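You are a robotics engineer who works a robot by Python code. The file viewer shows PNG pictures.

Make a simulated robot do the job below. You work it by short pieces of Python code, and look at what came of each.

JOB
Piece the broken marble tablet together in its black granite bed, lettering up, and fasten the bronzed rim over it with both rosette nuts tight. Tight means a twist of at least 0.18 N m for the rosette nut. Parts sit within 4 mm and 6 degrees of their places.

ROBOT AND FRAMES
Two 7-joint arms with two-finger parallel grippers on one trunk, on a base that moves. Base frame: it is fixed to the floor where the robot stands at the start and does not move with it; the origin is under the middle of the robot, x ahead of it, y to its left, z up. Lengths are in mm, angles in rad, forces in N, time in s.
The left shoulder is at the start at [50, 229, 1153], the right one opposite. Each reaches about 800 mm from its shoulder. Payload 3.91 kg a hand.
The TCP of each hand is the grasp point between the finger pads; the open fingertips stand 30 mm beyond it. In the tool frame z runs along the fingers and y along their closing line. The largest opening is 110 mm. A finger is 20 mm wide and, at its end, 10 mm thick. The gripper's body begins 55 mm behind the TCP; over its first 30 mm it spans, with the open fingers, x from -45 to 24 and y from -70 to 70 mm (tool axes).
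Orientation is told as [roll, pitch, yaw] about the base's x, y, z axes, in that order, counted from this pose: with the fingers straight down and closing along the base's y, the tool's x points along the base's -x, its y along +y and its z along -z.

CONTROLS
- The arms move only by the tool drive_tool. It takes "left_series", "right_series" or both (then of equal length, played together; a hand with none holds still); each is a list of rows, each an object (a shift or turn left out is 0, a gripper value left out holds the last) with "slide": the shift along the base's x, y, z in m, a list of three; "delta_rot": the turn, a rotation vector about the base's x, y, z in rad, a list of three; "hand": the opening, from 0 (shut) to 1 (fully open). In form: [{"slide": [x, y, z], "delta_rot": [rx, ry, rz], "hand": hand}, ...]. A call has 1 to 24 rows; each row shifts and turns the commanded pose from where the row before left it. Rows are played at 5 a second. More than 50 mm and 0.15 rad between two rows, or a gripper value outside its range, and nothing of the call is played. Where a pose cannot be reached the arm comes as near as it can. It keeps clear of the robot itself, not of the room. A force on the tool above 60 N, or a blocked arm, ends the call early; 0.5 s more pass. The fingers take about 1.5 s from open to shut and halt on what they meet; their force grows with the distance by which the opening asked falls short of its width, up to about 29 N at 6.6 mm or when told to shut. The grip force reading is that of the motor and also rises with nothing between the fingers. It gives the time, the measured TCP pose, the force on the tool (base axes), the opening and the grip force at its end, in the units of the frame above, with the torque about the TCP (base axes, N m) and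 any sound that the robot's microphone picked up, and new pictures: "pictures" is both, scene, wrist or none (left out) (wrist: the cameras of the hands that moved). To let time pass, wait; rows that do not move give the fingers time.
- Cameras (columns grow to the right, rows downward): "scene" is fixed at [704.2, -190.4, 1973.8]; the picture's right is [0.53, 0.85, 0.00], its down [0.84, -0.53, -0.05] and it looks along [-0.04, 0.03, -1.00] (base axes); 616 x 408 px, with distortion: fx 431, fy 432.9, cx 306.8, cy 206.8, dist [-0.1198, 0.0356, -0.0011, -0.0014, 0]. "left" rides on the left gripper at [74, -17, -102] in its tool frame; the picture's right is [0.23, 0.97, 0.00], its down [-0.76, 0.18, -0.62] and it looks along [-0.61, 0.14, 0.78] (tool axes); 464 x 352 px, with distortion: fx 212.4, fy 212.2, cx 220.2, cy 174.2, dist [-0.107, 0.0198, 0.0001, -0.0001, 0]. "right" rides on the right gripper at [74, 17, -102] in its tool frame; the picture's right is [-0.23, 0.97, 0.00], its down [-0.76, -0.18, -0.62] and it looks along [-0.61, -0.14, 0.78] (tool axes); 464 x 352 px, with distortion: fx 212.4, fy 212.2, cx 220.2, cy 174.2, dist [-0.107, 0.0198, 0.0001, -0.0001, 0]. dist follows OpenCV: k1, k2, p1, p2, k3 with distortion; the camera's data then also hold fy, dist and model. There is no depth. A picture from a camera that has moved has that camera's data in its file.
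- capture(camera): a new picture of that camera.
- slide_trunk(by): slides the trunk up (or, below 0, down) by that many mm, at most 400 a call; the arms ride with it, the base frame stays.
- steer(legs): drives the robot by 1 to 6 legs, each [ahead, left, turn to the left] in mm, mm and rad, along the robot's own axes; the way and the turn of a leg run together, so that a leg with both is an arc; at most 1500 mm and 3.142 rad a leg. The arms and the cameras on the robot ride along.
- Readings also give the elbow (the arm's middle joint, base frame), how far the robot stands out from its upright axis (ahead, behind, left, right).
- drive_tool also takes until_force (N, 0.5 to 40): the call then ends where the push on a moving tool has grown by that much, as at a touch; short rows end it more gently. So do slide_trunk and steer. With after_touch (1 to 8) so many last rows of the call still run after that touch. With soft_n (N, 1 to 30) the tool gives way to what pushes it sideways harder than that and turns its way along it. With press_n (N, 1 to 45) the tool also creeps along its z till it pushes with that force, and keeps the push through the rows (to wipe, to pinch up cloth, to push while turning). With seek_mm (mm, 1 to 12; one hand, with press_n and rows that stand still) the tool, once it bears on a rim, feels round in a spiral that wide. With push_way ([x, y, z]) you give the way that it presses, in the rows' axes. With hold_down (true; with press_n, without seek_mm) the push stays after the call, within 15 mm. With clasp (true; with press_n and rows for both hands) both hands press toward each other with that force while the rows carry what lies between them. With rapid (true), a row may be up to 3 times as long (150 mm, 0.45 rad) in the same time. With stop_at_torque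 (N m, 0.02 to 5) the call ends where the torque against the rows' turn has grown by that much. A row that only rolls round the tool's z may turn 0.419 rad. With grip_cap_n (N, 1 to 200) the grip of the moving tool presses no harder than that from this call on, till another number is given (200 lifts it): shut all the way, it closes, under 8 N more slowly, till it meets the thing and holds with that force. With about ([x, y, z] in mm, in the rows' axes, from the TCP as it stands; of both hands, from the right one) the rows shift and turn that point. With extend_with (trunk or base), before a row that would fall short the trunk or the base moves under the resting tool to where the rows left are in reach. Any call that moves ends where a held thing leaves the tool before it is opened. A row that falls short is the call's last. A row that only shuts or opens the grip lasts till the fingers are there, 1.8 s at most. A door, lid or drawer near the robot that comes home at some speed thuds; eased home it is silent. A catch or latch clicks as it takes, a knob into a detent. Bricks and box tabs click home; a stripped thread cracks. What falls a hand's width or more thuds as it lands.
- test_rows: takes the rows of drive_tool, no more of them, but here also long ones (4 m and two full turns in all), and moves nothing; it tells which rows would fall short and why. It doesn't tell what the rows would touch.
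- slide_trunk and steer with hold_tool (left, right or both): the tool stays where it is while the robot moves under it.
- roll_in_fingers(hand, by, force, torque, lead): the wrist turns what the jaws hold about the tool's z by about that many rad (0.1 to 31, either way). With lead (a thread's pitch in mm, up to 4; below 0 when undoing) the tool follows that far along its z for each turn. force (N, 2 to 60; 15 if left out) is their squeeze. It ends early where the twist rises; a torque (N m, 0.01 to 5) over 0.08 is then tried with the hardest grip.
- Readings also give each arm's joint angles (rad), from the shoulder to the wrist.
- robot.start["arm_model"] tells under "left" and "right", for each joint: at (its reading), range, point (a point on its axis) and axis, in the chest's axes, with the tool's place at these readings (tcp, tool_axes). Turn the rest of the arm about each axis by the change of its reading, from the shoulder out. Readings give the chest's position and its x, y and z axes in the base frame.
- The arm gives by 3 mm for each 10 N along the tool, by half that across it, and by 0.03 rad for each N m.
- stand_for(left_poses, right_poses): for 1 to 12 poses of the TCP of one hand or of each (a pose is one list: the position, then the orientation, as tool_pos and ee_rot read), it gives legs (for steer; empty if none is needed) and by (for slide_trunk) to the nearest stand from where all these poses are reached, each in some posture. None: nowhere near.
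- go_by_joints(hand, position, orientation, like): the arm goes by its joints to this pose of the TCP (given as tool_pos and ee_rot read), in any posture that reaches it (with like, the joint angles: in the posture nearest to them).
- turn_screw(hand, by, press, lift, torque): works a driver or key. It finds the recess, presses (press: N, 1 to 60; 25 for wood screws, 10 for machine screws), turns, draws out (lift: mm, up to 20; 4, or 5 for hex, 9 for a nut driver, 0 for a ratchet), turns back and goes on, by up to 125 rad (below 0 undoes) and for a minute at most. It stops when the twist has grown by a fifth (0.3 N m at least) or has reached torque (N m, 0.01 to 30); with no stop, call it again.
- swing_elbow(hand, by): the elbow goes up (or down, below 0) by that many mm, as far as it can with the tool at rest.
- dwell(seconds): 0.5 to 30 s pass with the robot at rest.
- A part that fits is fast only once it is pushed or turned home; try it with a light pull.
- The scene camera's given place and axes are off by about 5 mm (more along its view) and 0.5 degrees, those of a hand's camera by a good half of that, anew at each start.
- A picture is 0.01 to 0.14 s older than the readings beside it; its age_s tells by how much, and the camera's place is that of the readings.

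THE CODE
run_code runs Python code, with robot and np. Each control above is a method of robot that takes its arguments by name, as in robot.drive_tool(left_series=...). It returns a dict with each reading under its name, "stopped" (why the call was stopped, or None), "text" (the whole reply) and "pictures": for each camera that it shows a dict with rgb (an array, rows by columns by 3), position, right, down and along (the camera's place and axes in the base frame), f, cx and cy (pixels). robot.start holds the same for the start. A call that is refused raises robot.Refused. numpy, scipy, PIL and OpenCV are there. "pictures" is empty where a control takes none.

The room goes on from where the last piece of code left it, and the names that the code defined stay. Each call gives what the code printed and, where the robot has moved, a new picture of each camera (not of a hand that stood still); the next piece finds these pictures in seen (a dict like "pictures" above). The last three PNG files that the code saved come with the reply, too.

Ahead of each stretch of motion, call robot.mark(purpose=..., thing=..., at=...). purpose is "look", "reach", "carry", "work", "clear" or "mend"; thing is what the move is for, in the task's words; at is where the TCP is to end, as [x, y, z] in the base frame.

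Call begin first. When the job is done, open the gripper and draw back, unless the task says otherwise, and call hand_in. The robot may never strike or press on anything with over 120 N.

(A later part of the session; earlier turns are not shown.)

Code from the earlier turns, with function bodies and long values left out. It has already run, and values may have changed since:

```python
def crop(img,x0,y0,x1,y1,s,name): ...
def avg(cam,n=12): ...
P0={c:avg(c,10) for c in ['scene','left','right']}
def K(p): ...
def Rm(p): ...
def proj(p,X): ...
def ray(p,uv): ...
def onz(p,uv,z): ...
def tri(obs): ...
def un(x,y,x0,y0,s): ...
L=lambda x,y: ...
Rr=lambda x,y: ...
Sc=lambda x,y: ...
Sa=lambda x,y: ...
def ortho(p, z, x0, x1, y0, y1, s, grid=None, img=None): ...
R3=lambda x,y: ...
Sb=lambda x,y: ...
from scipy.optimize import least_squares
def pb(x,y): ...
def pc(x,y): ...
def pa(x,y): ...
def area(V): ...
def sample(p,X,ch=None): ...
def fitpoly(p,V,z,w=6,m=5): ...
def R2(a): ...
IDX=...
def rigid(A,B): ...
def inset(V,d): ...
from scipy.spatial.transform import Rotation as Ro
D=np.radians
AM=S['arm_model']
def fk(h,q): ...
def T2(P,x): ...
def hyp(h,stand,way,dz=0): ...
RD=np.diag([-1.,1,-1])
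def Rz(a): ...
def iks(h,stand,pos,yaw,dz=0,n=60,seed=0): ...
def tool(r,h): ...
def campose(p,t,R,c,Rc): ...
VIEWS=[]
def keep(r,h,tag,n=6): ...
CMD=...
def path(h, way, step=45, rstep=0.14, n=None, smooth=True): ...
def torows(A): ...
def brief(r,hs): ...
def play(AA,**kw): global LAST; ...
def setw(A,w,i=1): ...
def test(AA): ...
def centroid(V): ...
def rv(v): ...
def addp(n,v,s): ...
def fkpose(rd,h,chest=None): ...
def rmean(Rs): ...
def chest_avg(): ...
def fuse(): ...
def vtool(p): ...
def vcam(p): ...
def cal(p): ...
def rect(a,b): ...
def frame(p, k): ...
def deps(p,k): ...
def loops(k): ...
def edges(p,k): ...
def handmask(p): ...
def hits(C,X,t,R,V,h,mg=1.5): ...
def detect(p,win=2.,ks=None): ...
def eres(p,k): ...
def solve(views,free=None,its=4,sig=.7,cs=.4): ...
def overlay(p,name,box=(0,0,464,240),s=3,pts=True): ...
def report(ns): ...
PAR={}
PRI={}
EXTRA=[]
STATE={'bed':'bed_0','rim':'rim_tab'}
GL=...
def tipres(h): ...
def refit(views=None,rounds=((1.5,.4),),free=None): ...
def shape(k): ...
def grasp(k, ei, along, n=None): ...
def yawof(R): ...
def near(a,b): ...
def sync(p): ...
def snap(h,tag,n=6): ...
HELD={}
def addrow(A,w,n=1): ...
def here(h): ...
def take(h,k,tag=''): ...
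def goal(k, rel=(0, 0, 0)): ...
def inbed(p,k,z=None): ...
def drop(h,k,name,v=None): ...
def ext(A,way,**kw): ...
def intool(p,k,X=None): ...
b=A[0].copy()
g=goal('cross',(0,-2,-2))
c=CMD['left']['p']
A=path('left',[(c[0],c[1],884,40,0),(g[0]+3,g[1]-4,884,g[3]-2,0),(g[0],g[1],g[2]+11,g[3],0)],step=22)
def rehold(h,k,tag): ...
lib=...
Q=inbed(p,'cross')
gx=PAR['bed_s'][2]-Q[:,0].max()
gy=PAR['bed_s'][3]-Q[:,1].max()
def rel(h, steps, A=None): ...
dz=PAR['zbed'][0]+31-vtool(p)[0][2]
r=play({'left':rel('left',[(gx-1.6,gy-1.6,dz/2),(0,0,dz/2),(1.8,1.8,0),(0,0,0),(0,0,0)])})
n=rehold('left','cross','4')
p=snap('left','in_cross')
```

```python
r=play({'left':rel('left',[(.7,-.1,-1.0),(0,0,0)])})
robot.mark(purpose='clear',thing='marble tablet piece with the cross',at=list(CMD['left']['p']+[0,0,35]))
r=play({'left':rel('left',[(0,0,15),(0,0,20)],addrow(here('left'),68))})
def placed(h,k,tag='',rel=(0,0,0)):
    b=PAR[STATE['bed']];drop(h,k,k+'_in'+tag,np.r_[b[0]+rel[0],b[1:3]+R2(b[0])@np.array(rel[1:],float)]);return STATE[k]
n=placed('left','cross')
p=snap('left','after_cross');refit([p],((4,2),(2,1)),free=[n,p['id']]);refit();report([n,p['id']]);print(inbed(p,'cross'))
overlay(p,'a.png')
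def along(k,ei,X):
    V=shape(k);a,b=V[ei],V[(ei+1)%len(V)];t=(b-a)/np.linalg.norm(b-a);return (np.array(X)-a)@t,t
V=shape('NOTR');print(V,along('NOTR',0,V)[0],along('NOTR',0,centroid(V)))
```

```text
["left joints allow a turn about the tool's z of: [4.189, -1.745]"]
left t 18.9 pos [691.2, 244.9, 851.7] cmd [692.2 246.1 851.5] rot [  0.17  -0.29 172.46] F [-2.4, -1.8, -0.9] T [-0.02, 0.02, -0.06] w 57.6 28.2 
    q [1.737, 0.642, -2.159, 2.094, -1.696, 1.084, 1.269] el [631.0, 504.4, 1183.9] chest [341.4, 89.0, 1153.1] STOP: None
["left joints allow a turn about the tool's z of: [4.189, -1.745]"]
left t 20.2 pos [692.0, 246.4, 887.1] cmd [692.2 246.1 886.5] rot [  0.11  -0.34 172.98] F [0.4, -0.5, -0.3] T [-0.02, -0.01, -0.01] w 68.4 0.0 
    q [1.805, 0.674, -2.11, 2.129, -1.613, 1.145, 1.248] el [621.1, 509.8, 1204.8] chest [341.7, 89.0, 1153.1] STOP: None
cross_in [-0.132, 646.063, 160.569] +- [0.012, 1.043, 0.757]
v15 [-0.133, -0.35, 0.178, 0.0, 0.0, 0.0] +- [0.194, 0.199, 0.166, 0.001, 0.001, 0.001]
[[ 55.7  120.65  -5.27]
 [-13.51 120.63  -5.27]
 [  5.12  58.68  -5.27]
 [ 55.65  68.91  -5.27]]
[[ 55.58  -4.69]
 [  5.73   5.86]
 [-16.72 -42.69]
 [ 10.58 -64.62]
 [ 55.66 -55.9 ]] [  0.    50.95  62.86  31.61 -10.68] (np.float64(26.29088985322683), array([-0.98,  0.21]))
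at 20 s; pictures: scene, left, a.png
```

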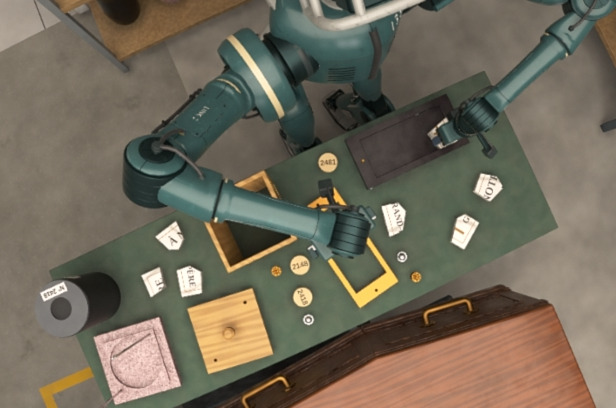

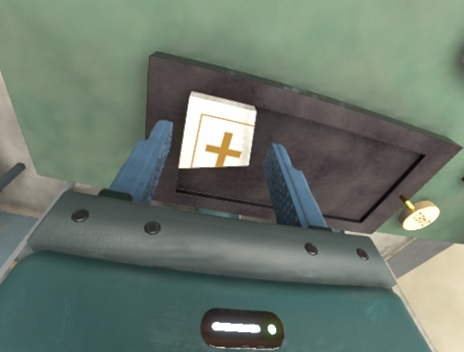

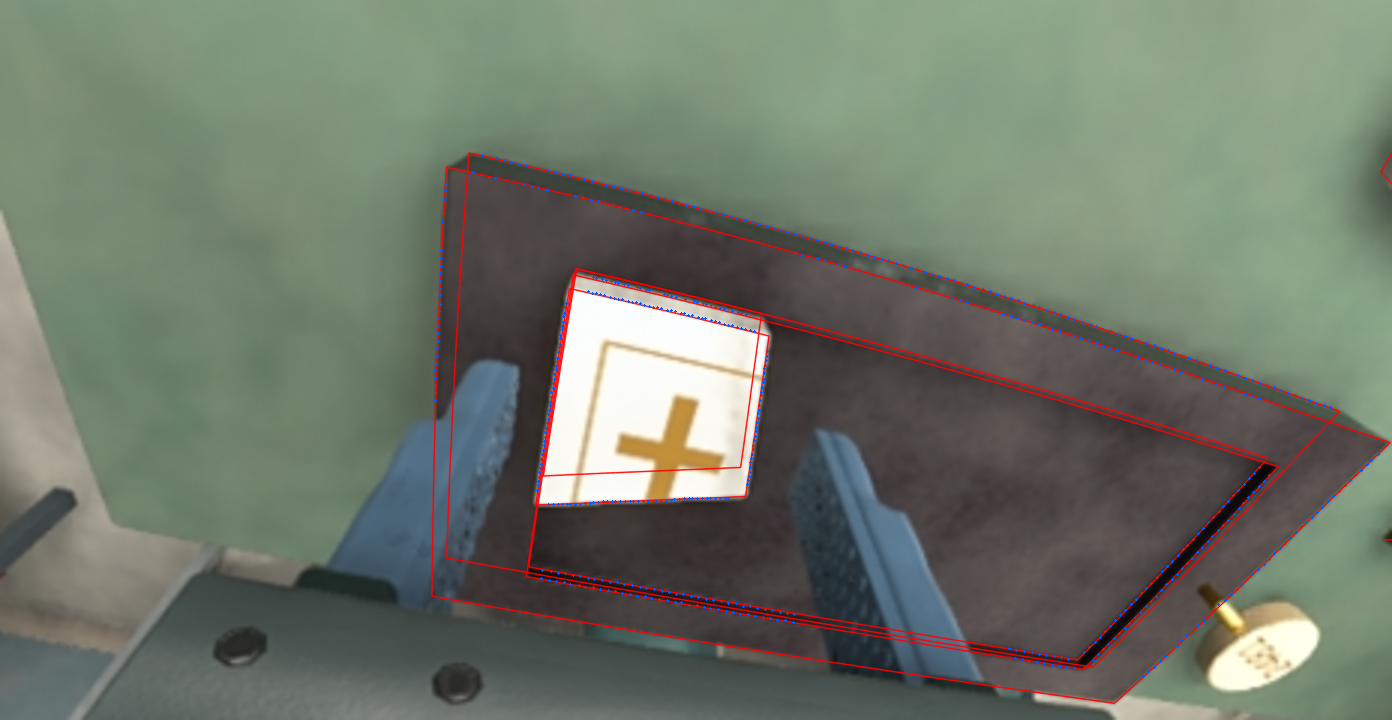

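```python
V=shape('NOTR');s,t=along('NOTR',0,centroid(V));GP=centroid(V)+1.5*t
c,a,w,cl=grasp('NOTR',0,GP);print(c,a,w);y=near(a+90,30)
A=setw(path('left',[(c[0],c[1],882,y,w+20),(c[0],c[1],858,y,w+20)]),w+20);test({'left':A})
robot.mark(purpose='reach',thing='marble tablet piece NOTR',at=[c[0],c[1],833.5])
r=play({'left':A})
p=snap('left','hover_NOTR');refit([p],((4,2),(2,1)));refit();print(vtool(p)[0],intool(p,'NOTR'),grasp('NOTR',0,GP))
overlay(p,'a.png')
```

```text
[869.57 285.78] -65.44100972685175 67.94420550774231
left 19 every row is in reach
["left joints allow a turn about the tool's z of: [1.047, -5.061]"]
left t 24.5 pos [867.5, 285.6, 858.7] cmd [869.6 285.8 858. ] rot [-0.46 -0.17 24.47] F [-0.3, 0.2, 0.1] T [-0.01, -0.01, 0.02] w 87.4 0.0 
    q [1.616, 0.517, -1.986, 1.365, -1.445, 1.189, -1.944] el [651.6, 471.1, 1158.1] chest [340.5, 88.5, 1152.5] STOP: None
[868.15 286.7  858.46] [[-27.15 -34.99 -43.17]
 [ 23.77 -35.08 -43.3 ]
 [ 35.35  17.22 -43.  ]
 [  4.19  32.6  -42.82]
 [-38.07  14.8  -42.82]] (array([869.29, 285.58]), np.float64(-65.71868850384071), np.float64(67.64684983603044), array([ 21.36, -32.11]))
at 24 s; pictures: scene, left, a.png
```

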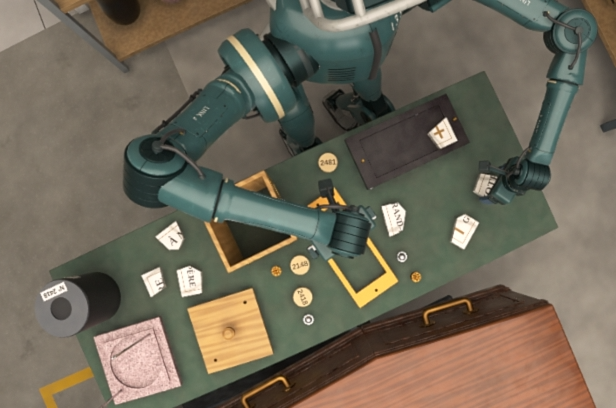

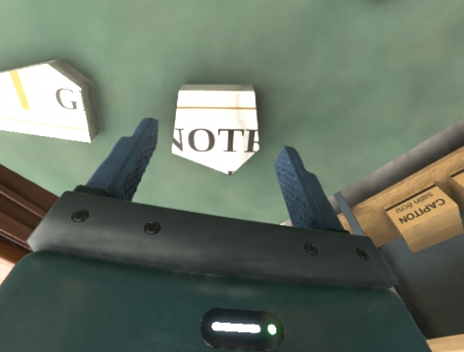

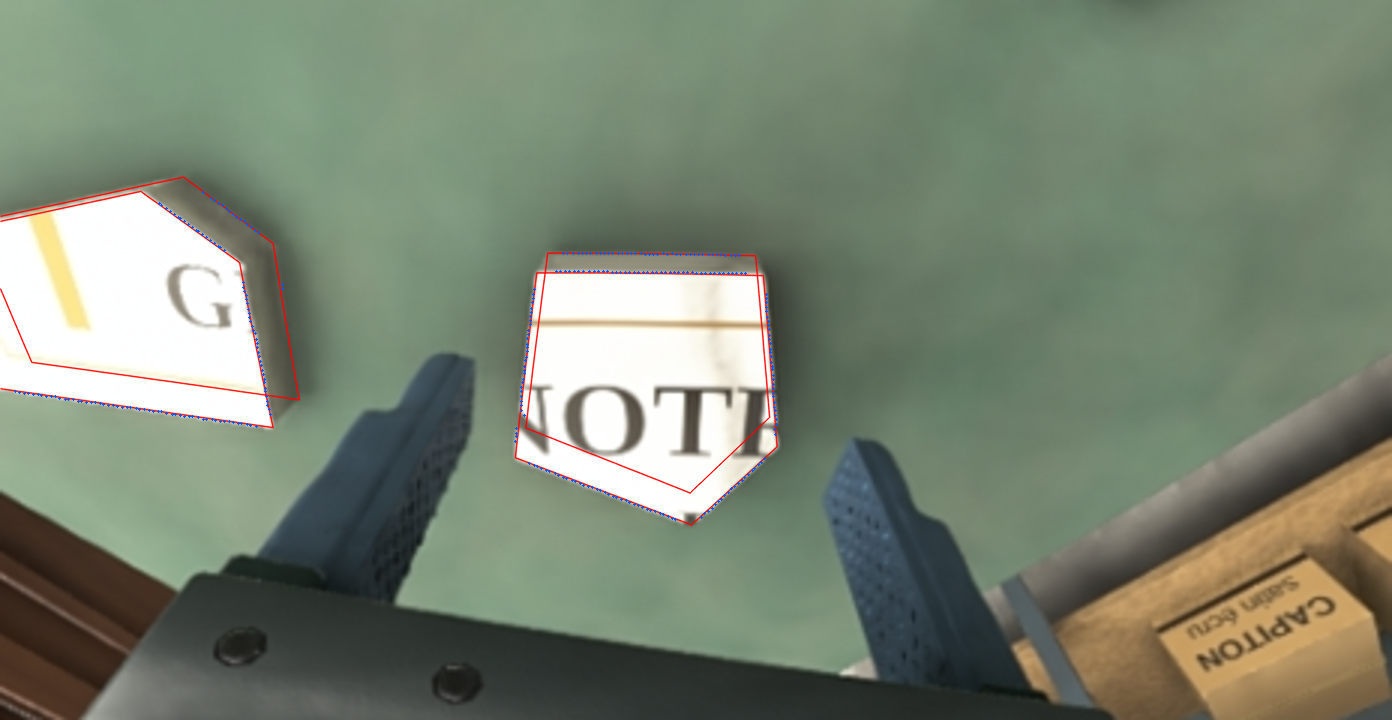

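```python
def pick(h,k,ei,GP,tipz,lift=8):
    p=[v for v in VIEWS if v['h']==h][-1];t,R=vtool(p);c,a,w,cl=grasp(k,ei,GP)
    y0=yawof(R);dy=(a+90-y0+90)%180-90
    tip=t+R@[0,0,24];d=np.r_[c,PAR['ztab'][0]+tipz+6]-tip
    A=here(h);b=A[0].copy();b[:3]+=d;b[3]+=dy;m=b.copy();m[2]-=d[2]*.45
    r=play({h:addrow(np.vstack([A,m,b,b]),0)})
    if r['stopped']: return
    to,Ro_=frame(dict(p,state=STATE),k);M=Rz(D(dy))@R@RD;Rl=M.T@Ro_;n=k+'_hand'
    addp(n,np.r_[M.T@(to-t-d),np.arctan2(Rl[1,0],Rl[0,0]),-Rl[1,2],Rl[0,2]],[4,4,1.5,.1,.1,.1]);STATE[k]=n;HELD[h]=k
    EXTRA.append((lambda n=n,k=k,z=PAR['th'][0]-tipz-30:np.array([handz(n,k)-z]),[n],1/.6,3))
    print('expected width',w)
    c=CMD[h]['p'];r=play({h:path(h,[(c[0],c[1],c[2]+lift,CMD[h]['yaw'],0)],n=2)})
    p=snap(h,'lift_'+k);refit([p],((6,2),(3,1),(1.5,.4)),free=[n,p['id']]);report([n]);print(vtool(p)[0],intool(p,k),intool(p,k,centroid(shape(k))))
    overlay(p,'a.png');return p
def handz(n,k):
    v=PAR[n];return (v[:3]+rv([v[4],v[5],0])@Rz(v[3])@np.r_[centroid(shape(k)),0])[2]
p=pick('left','NOTR',0,GP,3.5)
```

```text
["left joints allow a turn about the tool's z of: [1.047, -5.061]"]
left t 26.4 pos [868.5, 285.4, 834.2] cmd [870.6 284.8 832.6] rot [-0.34 -0.23 24.52] F [-0.2, -1.0, 0.3] T [0.01, -0.01, 0.01] w 67.0 28.7 
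    q [1.567, 0.497, -1.995, 1.332, -1.468, 1.15, -1.944] el [655.3, 462.9, 1138.3] chest [340.6, 88.4, 1152.4] STOP: None
expected width 67.64684983603044
["left joints allow a turn about the tool's z of: [1.047, -5.061]"]
left t 27.3 pos [869.6, 285.2, 842.1] cmd [870.6 284.8 840.6] rot [-0.34 -0.23 24.52] F [0.9, -0.6, -1.7] T [0.0, 0.02, -0.01] w 67.0 29.2 
    q [1.581, 0.501, -1.988, 1.337, -1.461, 1.166, -1.944] el [655.3, 465.4, 1149.0] chest [340.8, 88.5, 1152.4] STOP: None
NOTR_hand [28.161, -26.728, -18.506, -2.93, 0.004, 0.0] +- [0.122, 0.113, 0.229, 0.003, 0.006, 0.004]
[869.36 285.15 841.91] [[-27.1  -33.59 -18.53]
 [ 23.82 -33.7  -18.53]
 [ 35.42  18.59 -18.34]
 [  4.26  33.99 -18.28]
 [-38.01  16.2  -18.35]] [[ -0.96  -1.87 -18.41]]
at 27 s; pictures: scene, left, a.png
```

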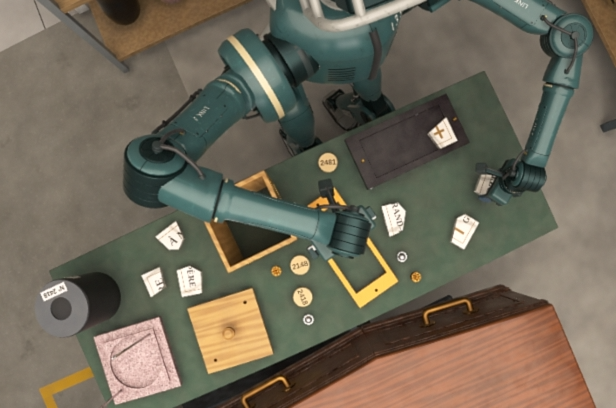

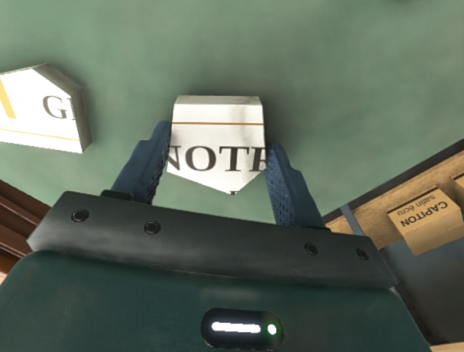

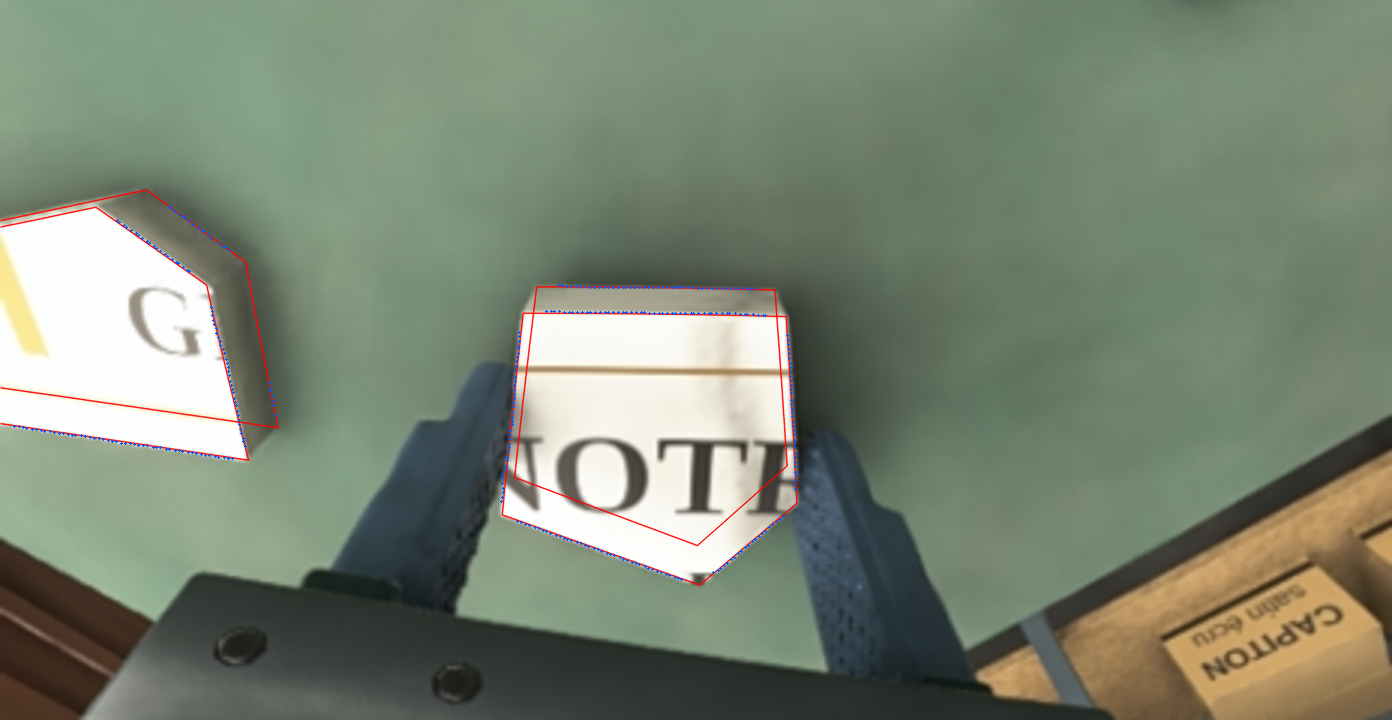

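```python
refit()
KS=list(IDX)
def gaps(PO):
    a,b=PAR['bed_s'][2:];Q={k:shape(k)@R2(PO[k][0]).T+PO[k][1:] for k in PO};out={}
    def side(n): return {'top'} if n[0]=='t' else {'bot'} if n in('b1','b2') else {'l':{'left'},'r':{'right'},'TL':{'top','left'},'TR':{'top','right'},'BL':{'bot','left'},'BR':{'bot','right'}}.get(n,set())
    for k in PO:
        ix=IDX[k]
        for i in range(len(ix)):
            j=(i+1)%len(ix);P=Q[k][[i,j]];s=side(ix[i])&side(ix[j])
            if s:
                s=s.pop();out[k,s]={'top':a-P[:,0],'bot':P[:,0]+a,'left':b-P[:,1],'right':P[:,1]+b}[s]
            for k2 in PO:
                if k2>k and ix[i] in IDX[k2] and ix[j] in IDX[k2]:
                    t=(P[1]-P[0])/np.linalg.norm(P[1]-P[0]);out[k,k2]=(Q[k2][[IDX[k2].index(ix[i]),IDX[k2].index(ix[j])]]-P)@[t[1],-t[0]]
    return out
def assemble():
    def f(x):
        G=gaps({k:x[3*i:3*i+3] for i,k in enumerate(KS)});return np.concatenate([v-(x[-1] if k[1] in IDX else x[-2]) for k,v in G.items()])
    r=least_squares(f,np.zeros(23),loss='soft_l1',f_scale=.3);print('wall gap, crack',r.x[-2:],'rms',np.sqrt(np.mean(r.fun**2)))
    return {k:r.x[3*i:3*i+3] for i,k in enumerate(KS)}
NOM=assemble();print(NOM);print(gaps(NOM))
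g=goal('NOTR',NOM['NOTR']+[0,-1,0]);g[3]=near(g[3],162);print(g)
c=CMD['left']['p']
A=path('left',[(c[0],c[1],878,28,0),(g[0]+8,g[1]+4,878,g[3]-4,0),(g[0],g[1],g[2]+11,g[3],0)],step=25);test({'left':A})
robot.mark(purpose='carry',thing='marble tablet piece NOTR',at=list(g[:3]))
r=play({'left':A})
def look(h,k,tag):
    n=rehold(h,k,tag);PRI[n][1][:]=[1,1,.4,.05,.02,.02]
    z=handz(n,k);EXTRA.append((lambda:np.array([handz(n,k)-z]),[n],1/.3,3));PRI[n][1][2]=3
    p=snap(h,tag+k);refit([p],((5,2),(3,1)),free=[n,p['id']]);refit([p]);print('tool',vtool(p)[0],'tilt',np.degrees(frame(p,k)[1][:2,2]));print(inbed(p,k))
    overlay(p,'a.png');return p
if not r['stopped']: p=look('left','NOTR','over')
```

```text
wall gap, crack [0.5 1.8] rms 0.3915422374859125
{'cross': array([-0.  , -0.37,  1.04]), 'G': array([ 0.  , -0.51,  1.19]), 'NOTR': array([ 0.  , -0.29,  0.53]), 'RAND': array([-0.01, -0.79,  0.84]), 'PERE': array([ 0.01, -1.89,  0.6 ]), 'RE': array([-0.  ,  0.25,  0.45]), 'A': array([-0.01, -0.5 ,  1.03])}
{('cross', 'left'): array([0.58, 0.32]), ('cross', 'top'): array([0.49, 0.22]), ('G', 'bot'): array([0.48, 0.32]), ('G', 'RAND'): array([0.28, 3.42]), ('G', 'cross'): array([1.82, 1.43]), ('G', 'left'): array([0.65, 0.44]), ('NOTR', 'RAND'): array([1.62, 1.75]), ('NOTR', 'PERE'): array([1.8 , 1.71]), ('NOTR', 'RE'): array([1.74, 1.83]), ('NOTR', 'top'): array([0.14, 0.49]), ('RAND', 'bot'): array([0.24, 0.56]), ('PERE', 'bot'): array([0.63, 0.73]), ('PERE', 'right'): array([0.54, 0.42]), ('PERE', 'RE'): array([1.91, 2.6 ]), ('PERE', 'RAND'): array([2.04, 1.72]), ('RE', 'right'): array([0.51, 0.52]), ('RE', 'top'): array([0.64, 0.91]), ('A', 'cross'): array([1.88, 1.7 ]), ('A', 'G'): array([2.12, 1.58]), ('A', 'RAND'): array([1.85, 1.79]), ('A', 'NOTR'): array([1.57,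 2.02]), ('A', 'top'): array([0.51, 0.54])}
[661.78 125.64 850.14 160.37]
left 18 every row is in reach
["left joints allow a turn about the tool's z of: [4.363, -1.571]"]
left t 31.4 pos [660.8, 125.0, 862.0] cmd [661.8 125.6 861.1] rot [ -0.11  -0.23 160.6 ] F [-0.3, -0.6, -1.1] T [-0.03, 0.03, 0.02] w 67.0 28.6 
    q [1.733, 0.244, -2.066, 2.032, -1.628, 1.096, 1.377] el [679.5, 388.7, 1191.6] chest [340.7, 88.4, 1152.3] STOP: None
tool [660.83 125.18 862.36] tilt [ 0.54 -0.05]
[[ 53.21  -4.61   6.63]
 [  3.31   5.7    7.1 ]
 [-18.65 -43.02   7.33]
 [  8.6  -64.42   7.08]
 [ 53.86 -55.68   6.65]]
at 31 s; pictures: scene, left, a.png
```

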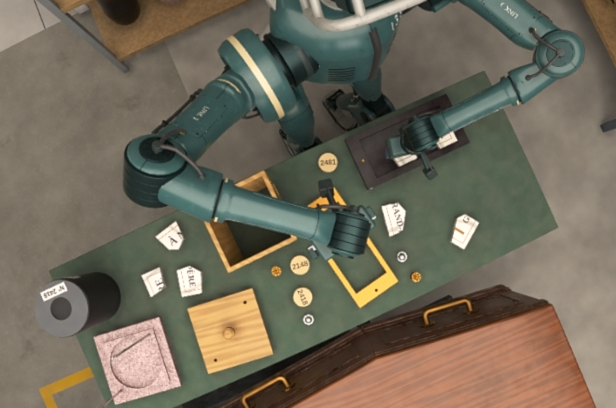

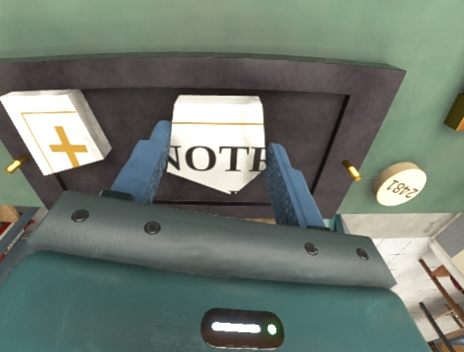

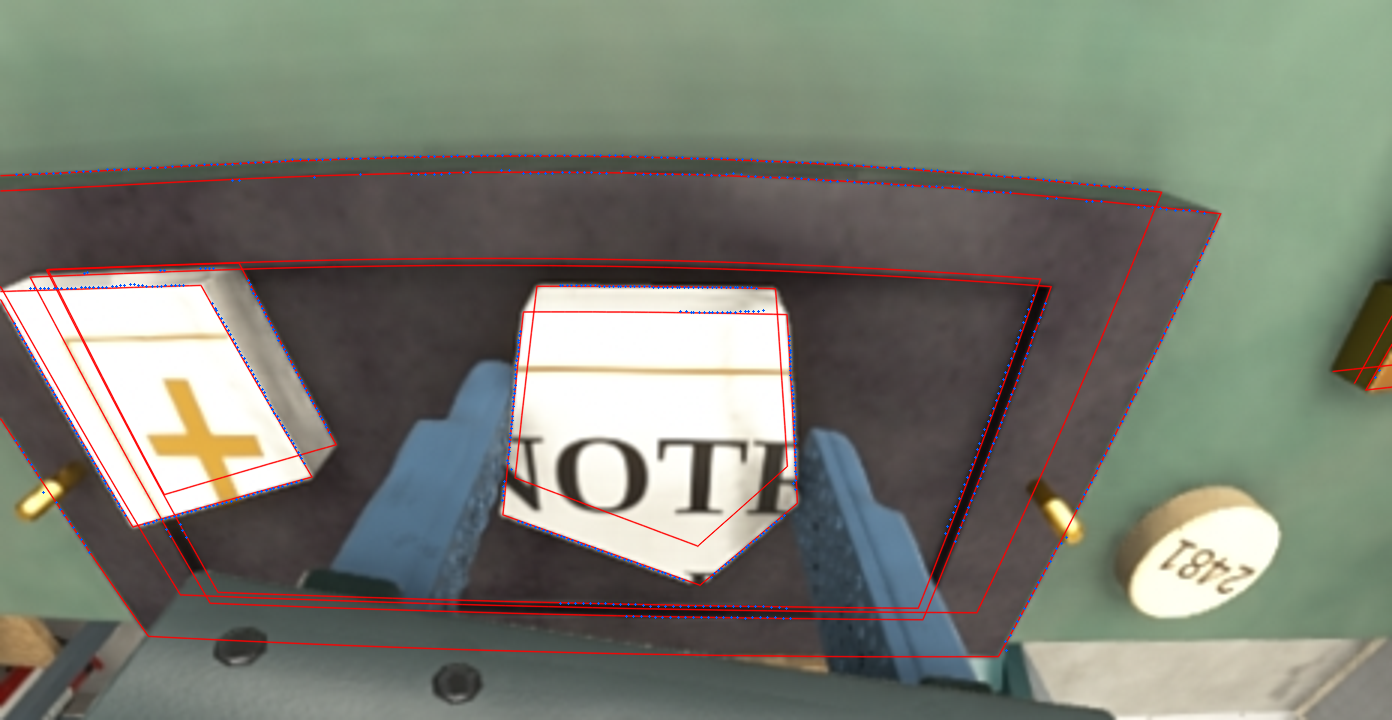

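```python
def err(p,k,T):
    # move (dx,dy in bed axes at the TCP, dyaw deg, height of the underside over the floor) that takes held k to pose T
    Q=inbed(p,k);W=shape(k)@R2(T[0]).T+T[1:];th,t=rigid(Q[:,:2],W);tb,Rb=frame(p,'bed');c=((vtool(p)[0]-tb)@Rb)[:2]
    return np.r_[R2(th)@c+t-c,np.degrees(th),Q[:,2].mean()+PAR['dep'][0]]
def towall(k,T,walls,gap=0.):
    def f(x):
        G=gaps({k:x});return np.r_[np.concatenate([G[k,w]-gap for w in walls]),.02*((shape(k)@R2(x[0]).T+x[1:])-(shape(k)@R2(T[0]).T+T[1:])).ravel()]
    return least_squares(f,T).x
e=err(p,'NOTR',towall('NOTR',NOM['NOTR'],['top']));print(e)
dz=-e[3]+.3
r=play({'left':rel('left',[(e[0]-1.3,e[1],dz*.55,e[2]),(0,0,dz*.45),(1.6,0,0),(0,0,0),(0,0,0)])})
p=look('left','NOTR','in')
```

```text
[ 2.13  0.53 -0.73 12.25]
["left joints allow a turn about the tool's z of: [4.363, -1.571]"]
left t 32.5 pos [662.8, 124.6, 850.3] cmd [664.3 125.8 849.2] rot [ -0.23  -0.23 159.8 ] F [-0.1, -0.5, -1.5] T [0.0, 0.06, -0.01] w 67.0 28.9 
    q [1.707, 0.237, -2.084, 2.009, -1.655, 1.082, 1.361] el [682.3, 386.3, 1185.0] chest [340.6, 88.5, 1152.3] STOP: None
tool [662.97 125.22 850.11] tilt [ 0.49 -0.06]
[[ 55.62  -4.64  -5.65]
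 [  5.85   6.31  -5.22]
 [-16.76 -42.04  -5.02]
 [ 10.12 -63.8   -5.25]
 [ 55.55 -55.74  -5.64]]
at 33 s; pictures: scene, left, a.png
```

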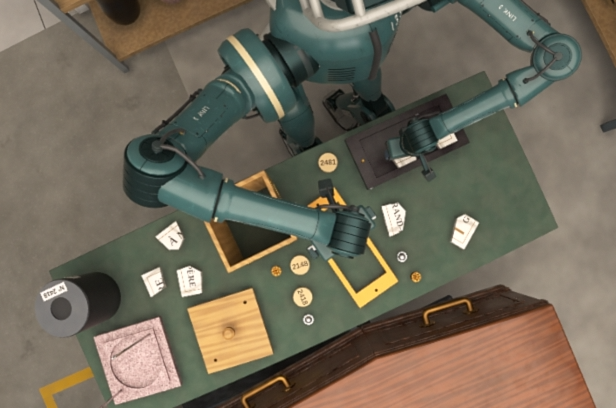

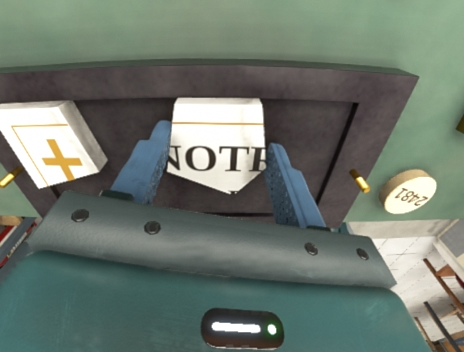

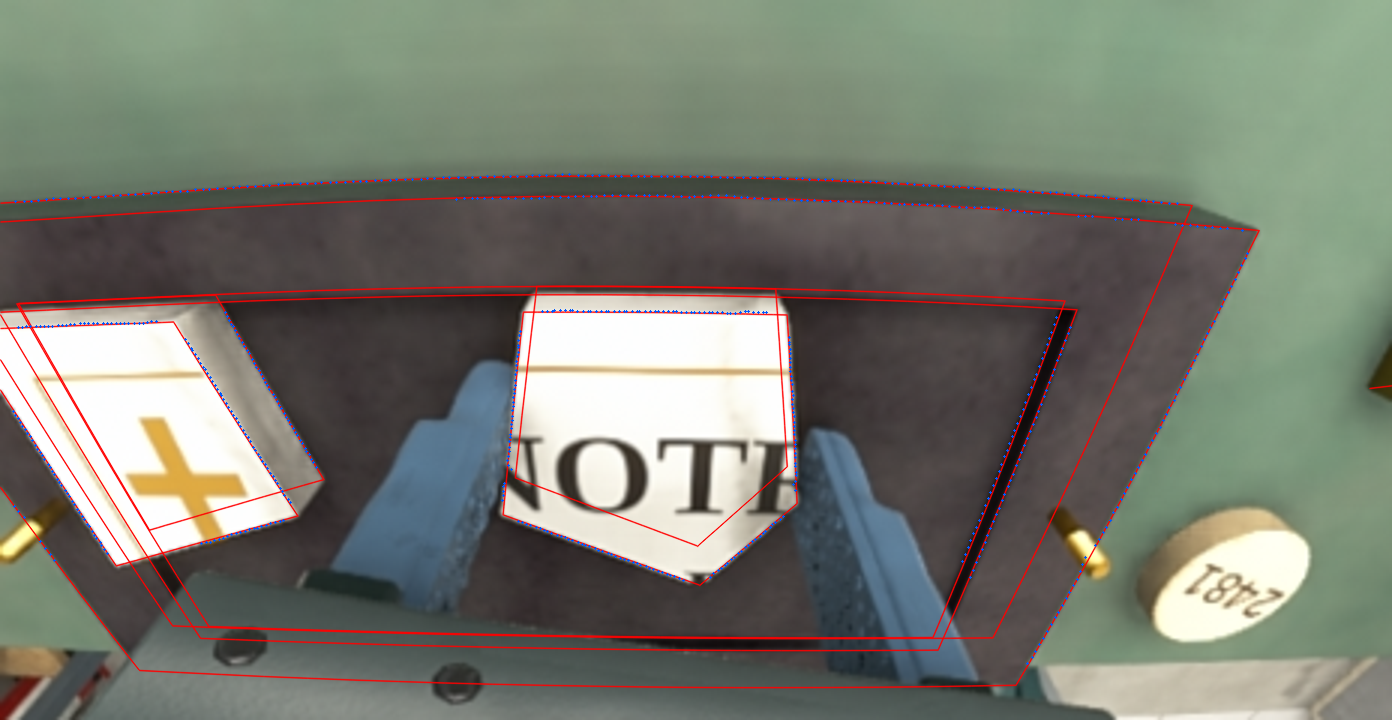

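```python
def letgo(h,k,w,up=32,T=None):
    robot.mark(purpose='clear',thing='marble tablet piece '+k,at=[float(v) for v in CMD[h]['p']+[0,0,up]])
    r=play({h:rel(h,[(0,0,up*.45),(0,0,up*.55)],addrow(here(h),w))})
    n=placed(h,k,rel=NOM[k] if T is None else T)
    p=snap(h,'after_'+k);refit([p],((3,2),(2,1)),free=[n,p['id']]);refit();print(inbed(p,k));print(gaps(inplace()))
    overlay(p,'a.png');return p
def inplace():
    b=PAR[STATE['bed']];return {k:np.r_[PAR[n][0]-b[0],R2(-b[0])@(PAR[n][1:3]-b[1:3])] for k,n in STATE.items() if '_in' in n and k in IDX}
p=letgo('left','NOTR',78)
V=shape('G');GP=centroid(V)+[-1,0]
c,a,w,cl=grasp('G',1,GP);print(c,a,w,V);y=near(a-90,30)
A=setw(path('left',[(c[0],c[1],882,y,w+20),(c[0],c[1],860,y,w+20)]),w+20);test({'left':A})
```

```text
["left joints allow a turn about the tool's z of: [4.189, -1.571]"]
left t 33.8 pos [662.9, 125.2, 881.7] cmd [664.3 125.8 881.2] rot [ -0.23  -0.11 159.8 ] F [-0.3, 0.2, -0.3] T [0.0, 0.05, 0.01] w 78.3 0.0 
    q [1.766, 0.264, -2.028, 2.044, -1.58, 1.127, 1.34] el [678.7, 396.1, 1201.4] chest [340.6, 88.4, 1152.3] STOP: None
[[ 55.75  -4.62  -5.33]
 [  6.08   6.3   -5.33]
 [-16.39 -42.08  -5.33]
 [ 10.48 -63.78  -5.33]
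 [ 55.82 -55.67  -5.33]]
{('cross', 'left'): array([0.52, 0.29]), ('cross', 'top'): array([ 0.13, -0.14]), ('NOTR', 'top'): array([-0.2 , -0.13])}
[934.32 157.85] -242.41895304095638 83.24333152263787 [[-54.47 119.44]
 [-54.81  36.05]
 [ -9.79  36.19]
 [  3.7   56.47]
 [-14.3  119.14]]
left 17 every row is in reach
at 34 s; pictures: scene, left, a.png
```

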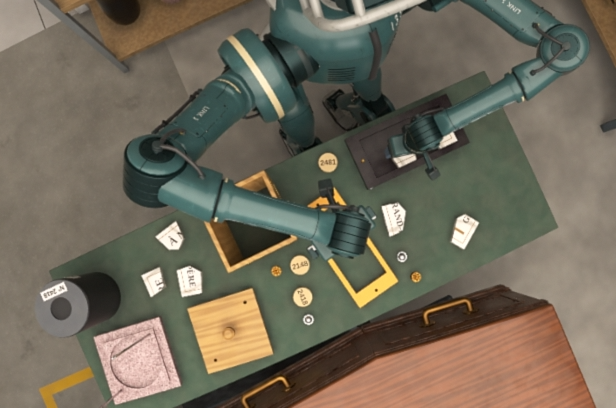

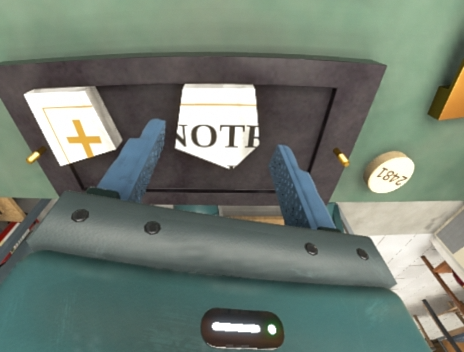

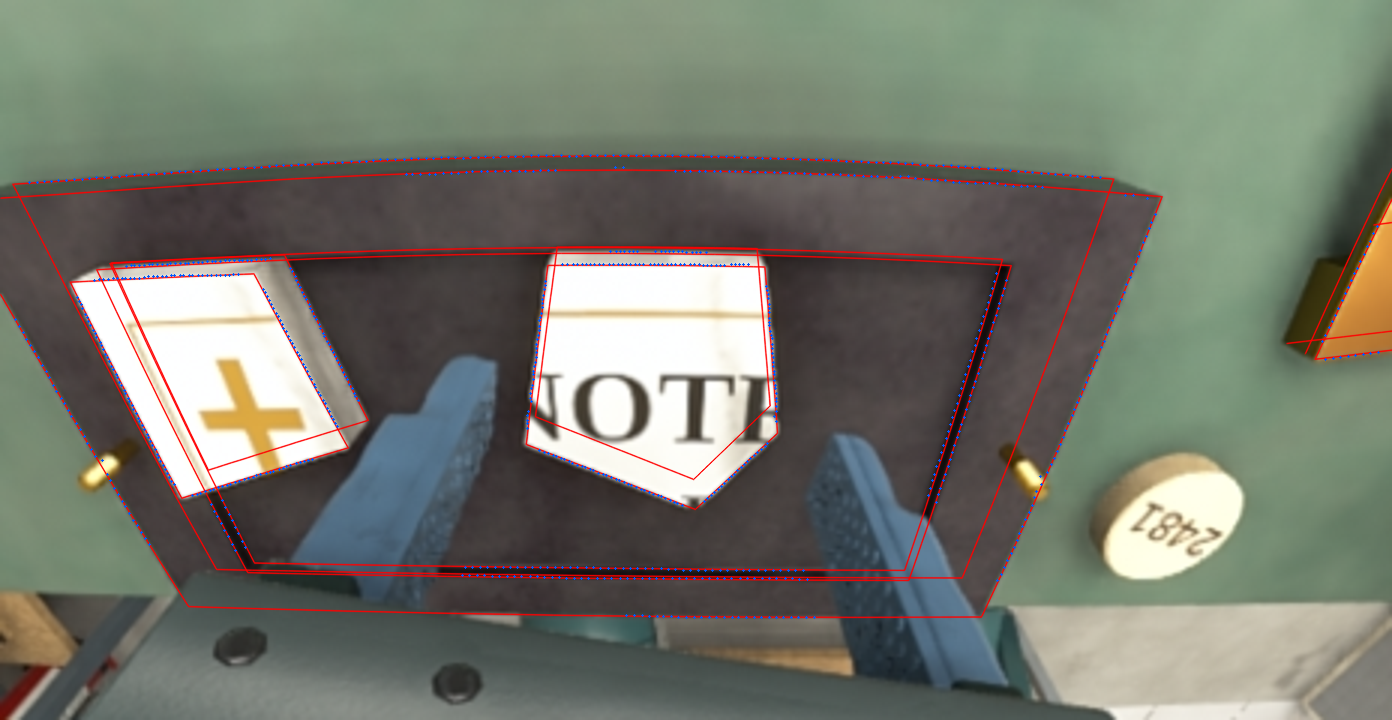

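```python
robot.mark(purpose='reach',thing='marble tablet piece G',at=[c[0],c[1],834])
r=play({'left':A})
p=snap('left','hover_G');refit([p],((4,2),(2,1)));refit();print(vtool(p)[0],intool(p,'G'),grasp('G',1,GP))
overlay(p,'a.png')
CH=chest_avg()
def jac(h,q):
    t,R,_=fk(h,q);J=np.zeros((6,7))
    for i in range(7):
        d=np.array(q,float);d[i]+=1e-5;t2,R2_,_=fk(h,d);J[:,i]=np.r_[(t2-t)/1000,Ro.from_matrix(R2_@R.T).as_rotvec()]/1e-5
    return t,R,J
def sim(h,q,A,dz=0,sub=3):
    rg=np.array(AM[h]['range']);q=np.array(q,float);out=[]
    for a,b in zip(A[:-1],A[1:]):
        for u in np.arange(1,sub+1)/sub:
            x=a+(b-a)*u;pt=CH[1].T@(x[:3]-CH[0]-[0,0,dz]);Rt=CH[1].T@Rz(D(x[3]))@RD
            for it in range(2):
                t,R,J=jac(h,q);e=np.r_[(pt-t)/1000,Ro.from_matrix(Rt@R.T).as_rotvec()]
                for _ in range(3):
                    d=J.T@np.linalg.solve(J@J.T+1e-4*np.eye(6),e);bad=(q+d<rg[:,0]+.02)&(d<0)|(q+d>rg[:,1]-.02)&(d>0)
                    if not bad.any(): break
                    J[:,bad]=0
                q=q+d
        t,R,pts=fk(h,q);out.append((q.copy(),pts@CH[1].T+CH[0]+[0,0,dz],np.linalg.norm(t-pt)))
    return out
vs=[v for v in VIEWS if v['h']=='left' and v['rd']['t']>3]
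H_=np.array([np.r_[v['tf'],yawof(v['Rf'])] for v in vs]);o=sim('left',vs[0]['q'],H_,sub=12)
for v,(q,pts,e) in zip(vs[1:],o): print(v['tag'],q-v['q'],pts[3]-v['rd']['left_elbow'])
```

```text
["left joints allow a turn about the tool's z of: [0.873, -5.061]"]
left t 37.7 pos [932.5, 159.3, 859.2] cmd [934.3 157.9 860. ] rot [-0.29  0.   27.9 ] F [0.3, 0.3, -0.3] T [0.02, -0.02, 0.02] w 103.0 0.1 
    q [1.491, 0.03, -1.855, 0.74, -1.408, 1.316, -1.997] el [690.0, 321.2, 1120.1] chest [340.5, 88.6, 1153.0] STOP: None
[932.86 159.8  859.74] [[ 23.97 -44.26 -44.31]
 [ 25.02  39.25 -43.94]
 [-19.94  39.56 -43.95]
 [-33.58  19.43 -44.05]
 [-16.07 -43.5  -44.32]] (array([934.33, 157.81]), np.float64(-242.49631109312998), np.float64(83.34621275792304), array([-30.48,  77.77]))
hover_cross [ 0.01 -0.   -0.01  0.    0.01 -0.01 -0.  ] [2.09 0.29 1.21]
at_cross [ 0.01 -0.   -0.02  0.    0.01 -0.01  0.  ] [ 3.09 -1.38  1.35]
grip_cross [ 0.01 -0.   -0.02  0.    0.01 -0.01  0.  ] [-2.26  2.73  0.02]
over_cross [-0.01  0.    0.01 -0.   -0.    0.   -0.  ] [ 1.98 -0.11 -3.74]
at_cross2 [ 0.   -0.   -0.01 -0.    0.01 -0.01 -0.  ] [-0.07 -1.24 -0.05]
lift_cross2 [ 0.01 -0.   -0.01 -0.    0.01 -0.01 -0.  ] [0.5 0.8 0.3]
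over_cross [-0.04  0.02  0.04  0.01 -0.02  0.04 -0.  ] [ -2.33   6.33 -11.67]
in_cross [-0.03  0.02  0.04  0.01 -0.02  0.04 -0.  ] [-2.28  5.05 -9.92]
after_cross [-0.03  0.02  0.04  0.01 -0.02  0.03  0.  ] [ -1.73   3.84 -10.96]
hover_NOTR [-0.   -0.   -0.   -0.    0.    0.01  0.  ] [ 1.89 -3.43 -1.57]
lift_NOTR [ 0.   -0.01 -0.01 -0.01  0.01  0.   -0.  ] [ 0.71 -2.48 -1.55]
overNOTR [-0.06  0.03  0.06  0.   -0.04  0.07 -0.  ] [  0.42  10.79 -18.06]
inNOTR [-0.06  0.03  0.06  0.   -0.04  0.06 -0.  ] [ -1.39  11.09 -18.81]
after_NOTR [-0.06  0.03  0.05  0.   -0.04  0.06  0.  ] [ -0.91   7.18 -15.96]
hover_G [-0.   -0.01 -0.   -0.01 -0.    0.   -0.  ] [-0.35  0.19  1.38]
at 38 s; pictures: scene, left, a.png
```

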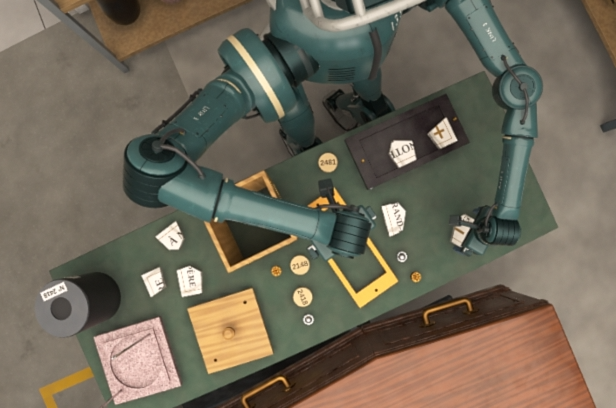

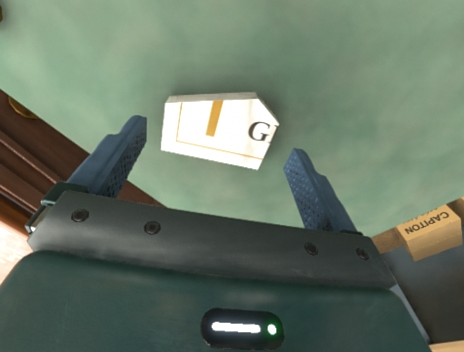

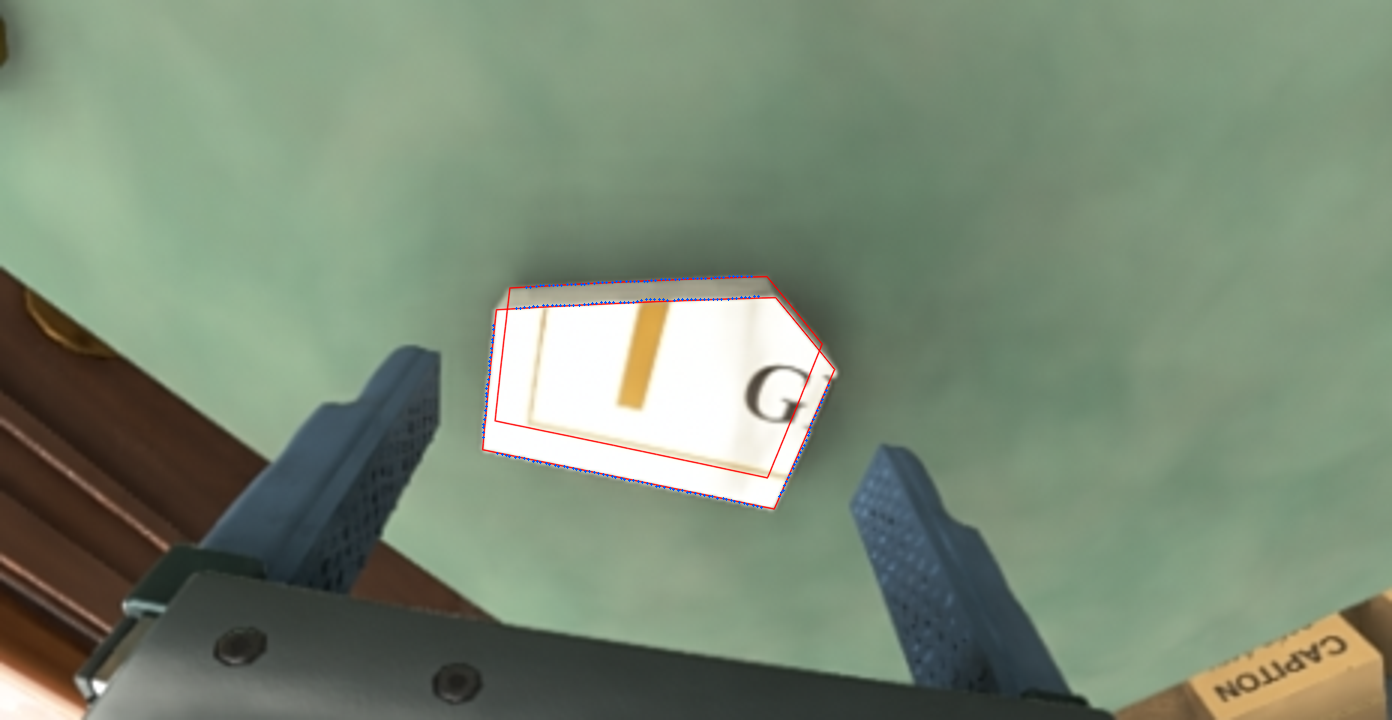

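```python
sc=cal(P0['scene'])
BOX=onz(sc,[Sb(1111,316)[1],Sb(978,41)[1],Sb(703,175)[1],Sb(835,452)[1]],1003)[:,:2];print(BOX)
URN=onz(sc,[Sb(166,595)[1]],1000)[0,:2];print(URN,onz(sc,[Sb(166,480)[1],Sb(276,595)[1]],1000),onz(sc,[Sb(310,542)[1]],800))
def dbox(X):
    X=np.atleast_2d(X);e=np.roll(BOX,-1,0)-BOX;e/=np.linalg.norm(e,axis=1)[:,None];n=np.c_[e[:,1],-e[:,0]]
    d=np.c_[X[:,:2]@n.T-(n*BOX).sum(1),X[:,2]-1005];d1=np.linalg.norm(np.clip(d,0,None),axis=1)
    d2=np.hypot(np.clip(np.linalg.norm(X[:,:2]-URN,axis=1)-72,0,None),np.clip(X[:,2]-1020,0,None));return np.minimum(d1,d2)
def armclear(pts): return dbox(np.vstack([np.linspace(pts[1],pts[3],10)[3:],np.linspace(pts[3],pts[5],10)])).min()
def handclear(a,h='right'):
    X=np.array([[x,y,z] for x in(-24,45) for y in(-85,0,85) for z in(55,130)]+[[x,y,z] for x in(-100,-55) for y in((-10,45) if h=='right' else (-45,10)) for z in(85,130)]+[[x,y,-35] for x in(-40,40) for y in(-55,55)])
    return dbox(X@Rz(D(a[3])).T+a[:3]).min()
def route(P0_,way,**kw): return ext(np.array([P0_],float),way,**kw)
def summ(h,q,A,dz=0):
    o=sim(h,q,A,dz);rg=np.array(AM[h]['range']);Q=np.array([x[0] for x in o])
    return o[-1][0],'err %.0f clear %.0f hand %.0f marg %s maxstep %.2f end %s el %s'%(max(x[2] for x in o),min(armclear(x[1]) for x in o),min(handclear(a,h) for a in A),np.minimum(Q-rg[:,0],rg[:,1]-Q).min(0),np.abs(np.diff(Q,axis=0)).max(),o[-1][0],o[-1][1][3].round())
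for k,ei in(('A',4),('RE',3),('PERE',1)): print(k,grasp(k,ei,centroid(shape(k))))
st=np.array([340.5,88.5,.0436])
sols=iks('right',st,(545,-515,1080),-266,n=80)
for m,q,e in sols:
    if m>.05 and q[5]>0 and q[2]<0:
        print(q,e.round())
        q1,s=summ('right',q,route((545,-515,1080,-266,0),[(528,-519,834,-266,0)]));print('   down',s)
        q2,s=summ('right',q1,route((528,-519,834,-266,0),[(560,-519,1075,-240,0),(700,-330,1075,-190,0),(740,-90,1075,-140,0),(672,190,890,-98,0),(672,190,852,-98,0)]));print('   carry',s)
```

```text
[[ 708.34 -226.95]
 [ 537.61 -208.24]
 [ 517.99 -380.6 ]
 [ 690.08 -398.89]]
[ 553.31 -782.28] [[ 496.62 -746.65 1000.  ]
 [ 588.08 -723.6  1000.  ]] [[ 545.99 -792.34  800.  ]]
A (array([ 527.61, -522.41]), np.float64(-175.29822186828162), np.float64(64.5731521314685), array([22.99, 31.79]))
RE (array([ 598.12, -626.66]), np.float64(-97.49777050624465), np.float64(50.30356357299492), array([ 29.61, -92.35]))
PERE (array([ 648.4 , -541.39]), np.float64(-21.212818978371853), np.float64(77.5143173868593), array([-24.9 , -82.08]))
[ 1.53  2.08 -1.18  1.76 -1.48  1.92  1.24] [ 278. -423. 1166.]
   down err 0 clear 133 hand 75 marg [1.38 0.4  0.57 0.68 1.21 0.21 1.77] maxstep 0.14 end [ 1.59  2.11 -1.99  1.75 -1.66  1.17  1.21] el [ 270. -420. 1141.]
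   carry err 0 clear 104 hand 35 marg [1.39 0.41 0.73 0.44 0.99 0.09 1.88] maxstep 0.15 end [ 1.27  0.01 -1.64  1.67 -1.88  1.53  0.28] el [ 696. -109. 1059.]
[ 1.45  2.1  -1.14  1.76 -1.45  1.88  1.24] [ 275. -421. 1178.]
   down err 0 clear 133 hand 75 marg [1.46 0.4  0.6  0.68 1.24 0.26 1.78] maxstep 0.14 end [ 1.51  2.09 -1.96  1.75 -1.62  1.13  1.21] el [ 274. -422. 1153.]
   carry err 0 clear 94 hand 35 marg [1.44 0.42 0.76 0.44 0.96 0.06 1.87] maxstep 0.14 end [ 1.24  0.01 -1.6   1.67 -1.91  1.57  0.27] el [ 693. -110. 1050.]
[ 1.14  2.18 -1.04  1.76 -1.3   1.69  1.2 ] [ 267. -408. 1230.]
   down err 0 clear 135 hand 75 marg [1.76 0.37 0.74 0.68 1.37 0.44 1.79] maxstep 0.13 end [ 1.2   2.04 -1.82  1.75 -1.49  0.97  1.21] el [ 296. -428. 1192.]
   carry err 0 clear 82 hand 35 marg [1.5  0.41 0.88 0.44 0.92 0.02 1.88] maxstep 0.15 end [ 1.2   0.01 -1.56  1.67 -1.94  1.61  0.26] el [ 688. -110. 1039.]
[ 1.07  2.21 -1.03  1.76 -1.26  1.64  1.18] [ 267. -404. 1243.]
   down err 0 clear 135 hand 75 marg [1.84 0.35 0.78 0.68 1.4  0.48 1.8 ] maxstep 0.13 end [ 1.13  2.03 -1.79  1.75 -1.46  0.94  1.2 ] el [ 302. -429. 1200.]
   carry err 0 clear 82 hand 35 marg [1.51 0.4  0.91 0.44 0.92 0.02 1.89] maxstep 0.16 end [ 1.19  0.01 -1.56  1.67 -1.95  1.61  0.26] el [ 688. -110. 1038.]
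[ 1.02  2.23 -1.02  1.76 -1.23  1.61  1.17] [ 268. -400. 1253.]
   down err 0 clear 135 hand 75 marg [1.89 0.34 0.81 0.68 1.42 0.51 1.8 ] maxstep 0.13 end [ 1.08  2.03 -1.76  1.75 -1.44  0.91  1.2 ] el [ 306. -429. 1206.]
   carry err 0 clear 82 hand 35 marg [1.51 0.39 0.93 0.44 0.92 0.02 1.89] maxstep 0.23 end [ 1.19  0.01 -1.56  1.67 -1.95  1.61  0.26] el [ 688. -110. 1038.]
[ 0.86  2.29 -1.    1.75 -1.13  1.49  1.13] [ 273. -389. 1285.]
   down err 0 clear 136 hand 75 marg [2.04 0.29 0.9  0.68 1.5  0.62 1.82] maxstep 0.12 end [ 0.9   2.02 -1.67  1.75 -1.36  0.83  1.18] el [ 321. -430. 1223.]
   carry err 0 clear 82 hand 35 marg [1.51 0.36 1.   0.44 0.92 0.02 1.91] maxstep 0.42 end [ 1.19  0.01 -1.56  1.67 -1.95  1.61  0.26] el [ 688. -110. 1038.]
[ 0.72  2.35 -0.99  1.76 -1.03  1.38  1.07] [ 283. -375. 1315.]
   down err 0 clear 136 hand 75 marg [1.87 0.24 0.99 0.68 1.58 0.73 1.85] maxstep 0.11 end [ 0.72  2.01 -1.57  1.75 -1.28  0.75  1.15] el [ 338. -430. 1239.]
   carry err 220 clear 150 hand 35 marg [0.04 0.02 1.09 0.23 1.43 0.35 1.94] maxstep 0.32 end [-1.11  2.54  1.04  2.28 -1.43  1.1   0.16] el [ 650. -288. 1261.]
at 38 s; pictures: none, as the robot has not moved
```

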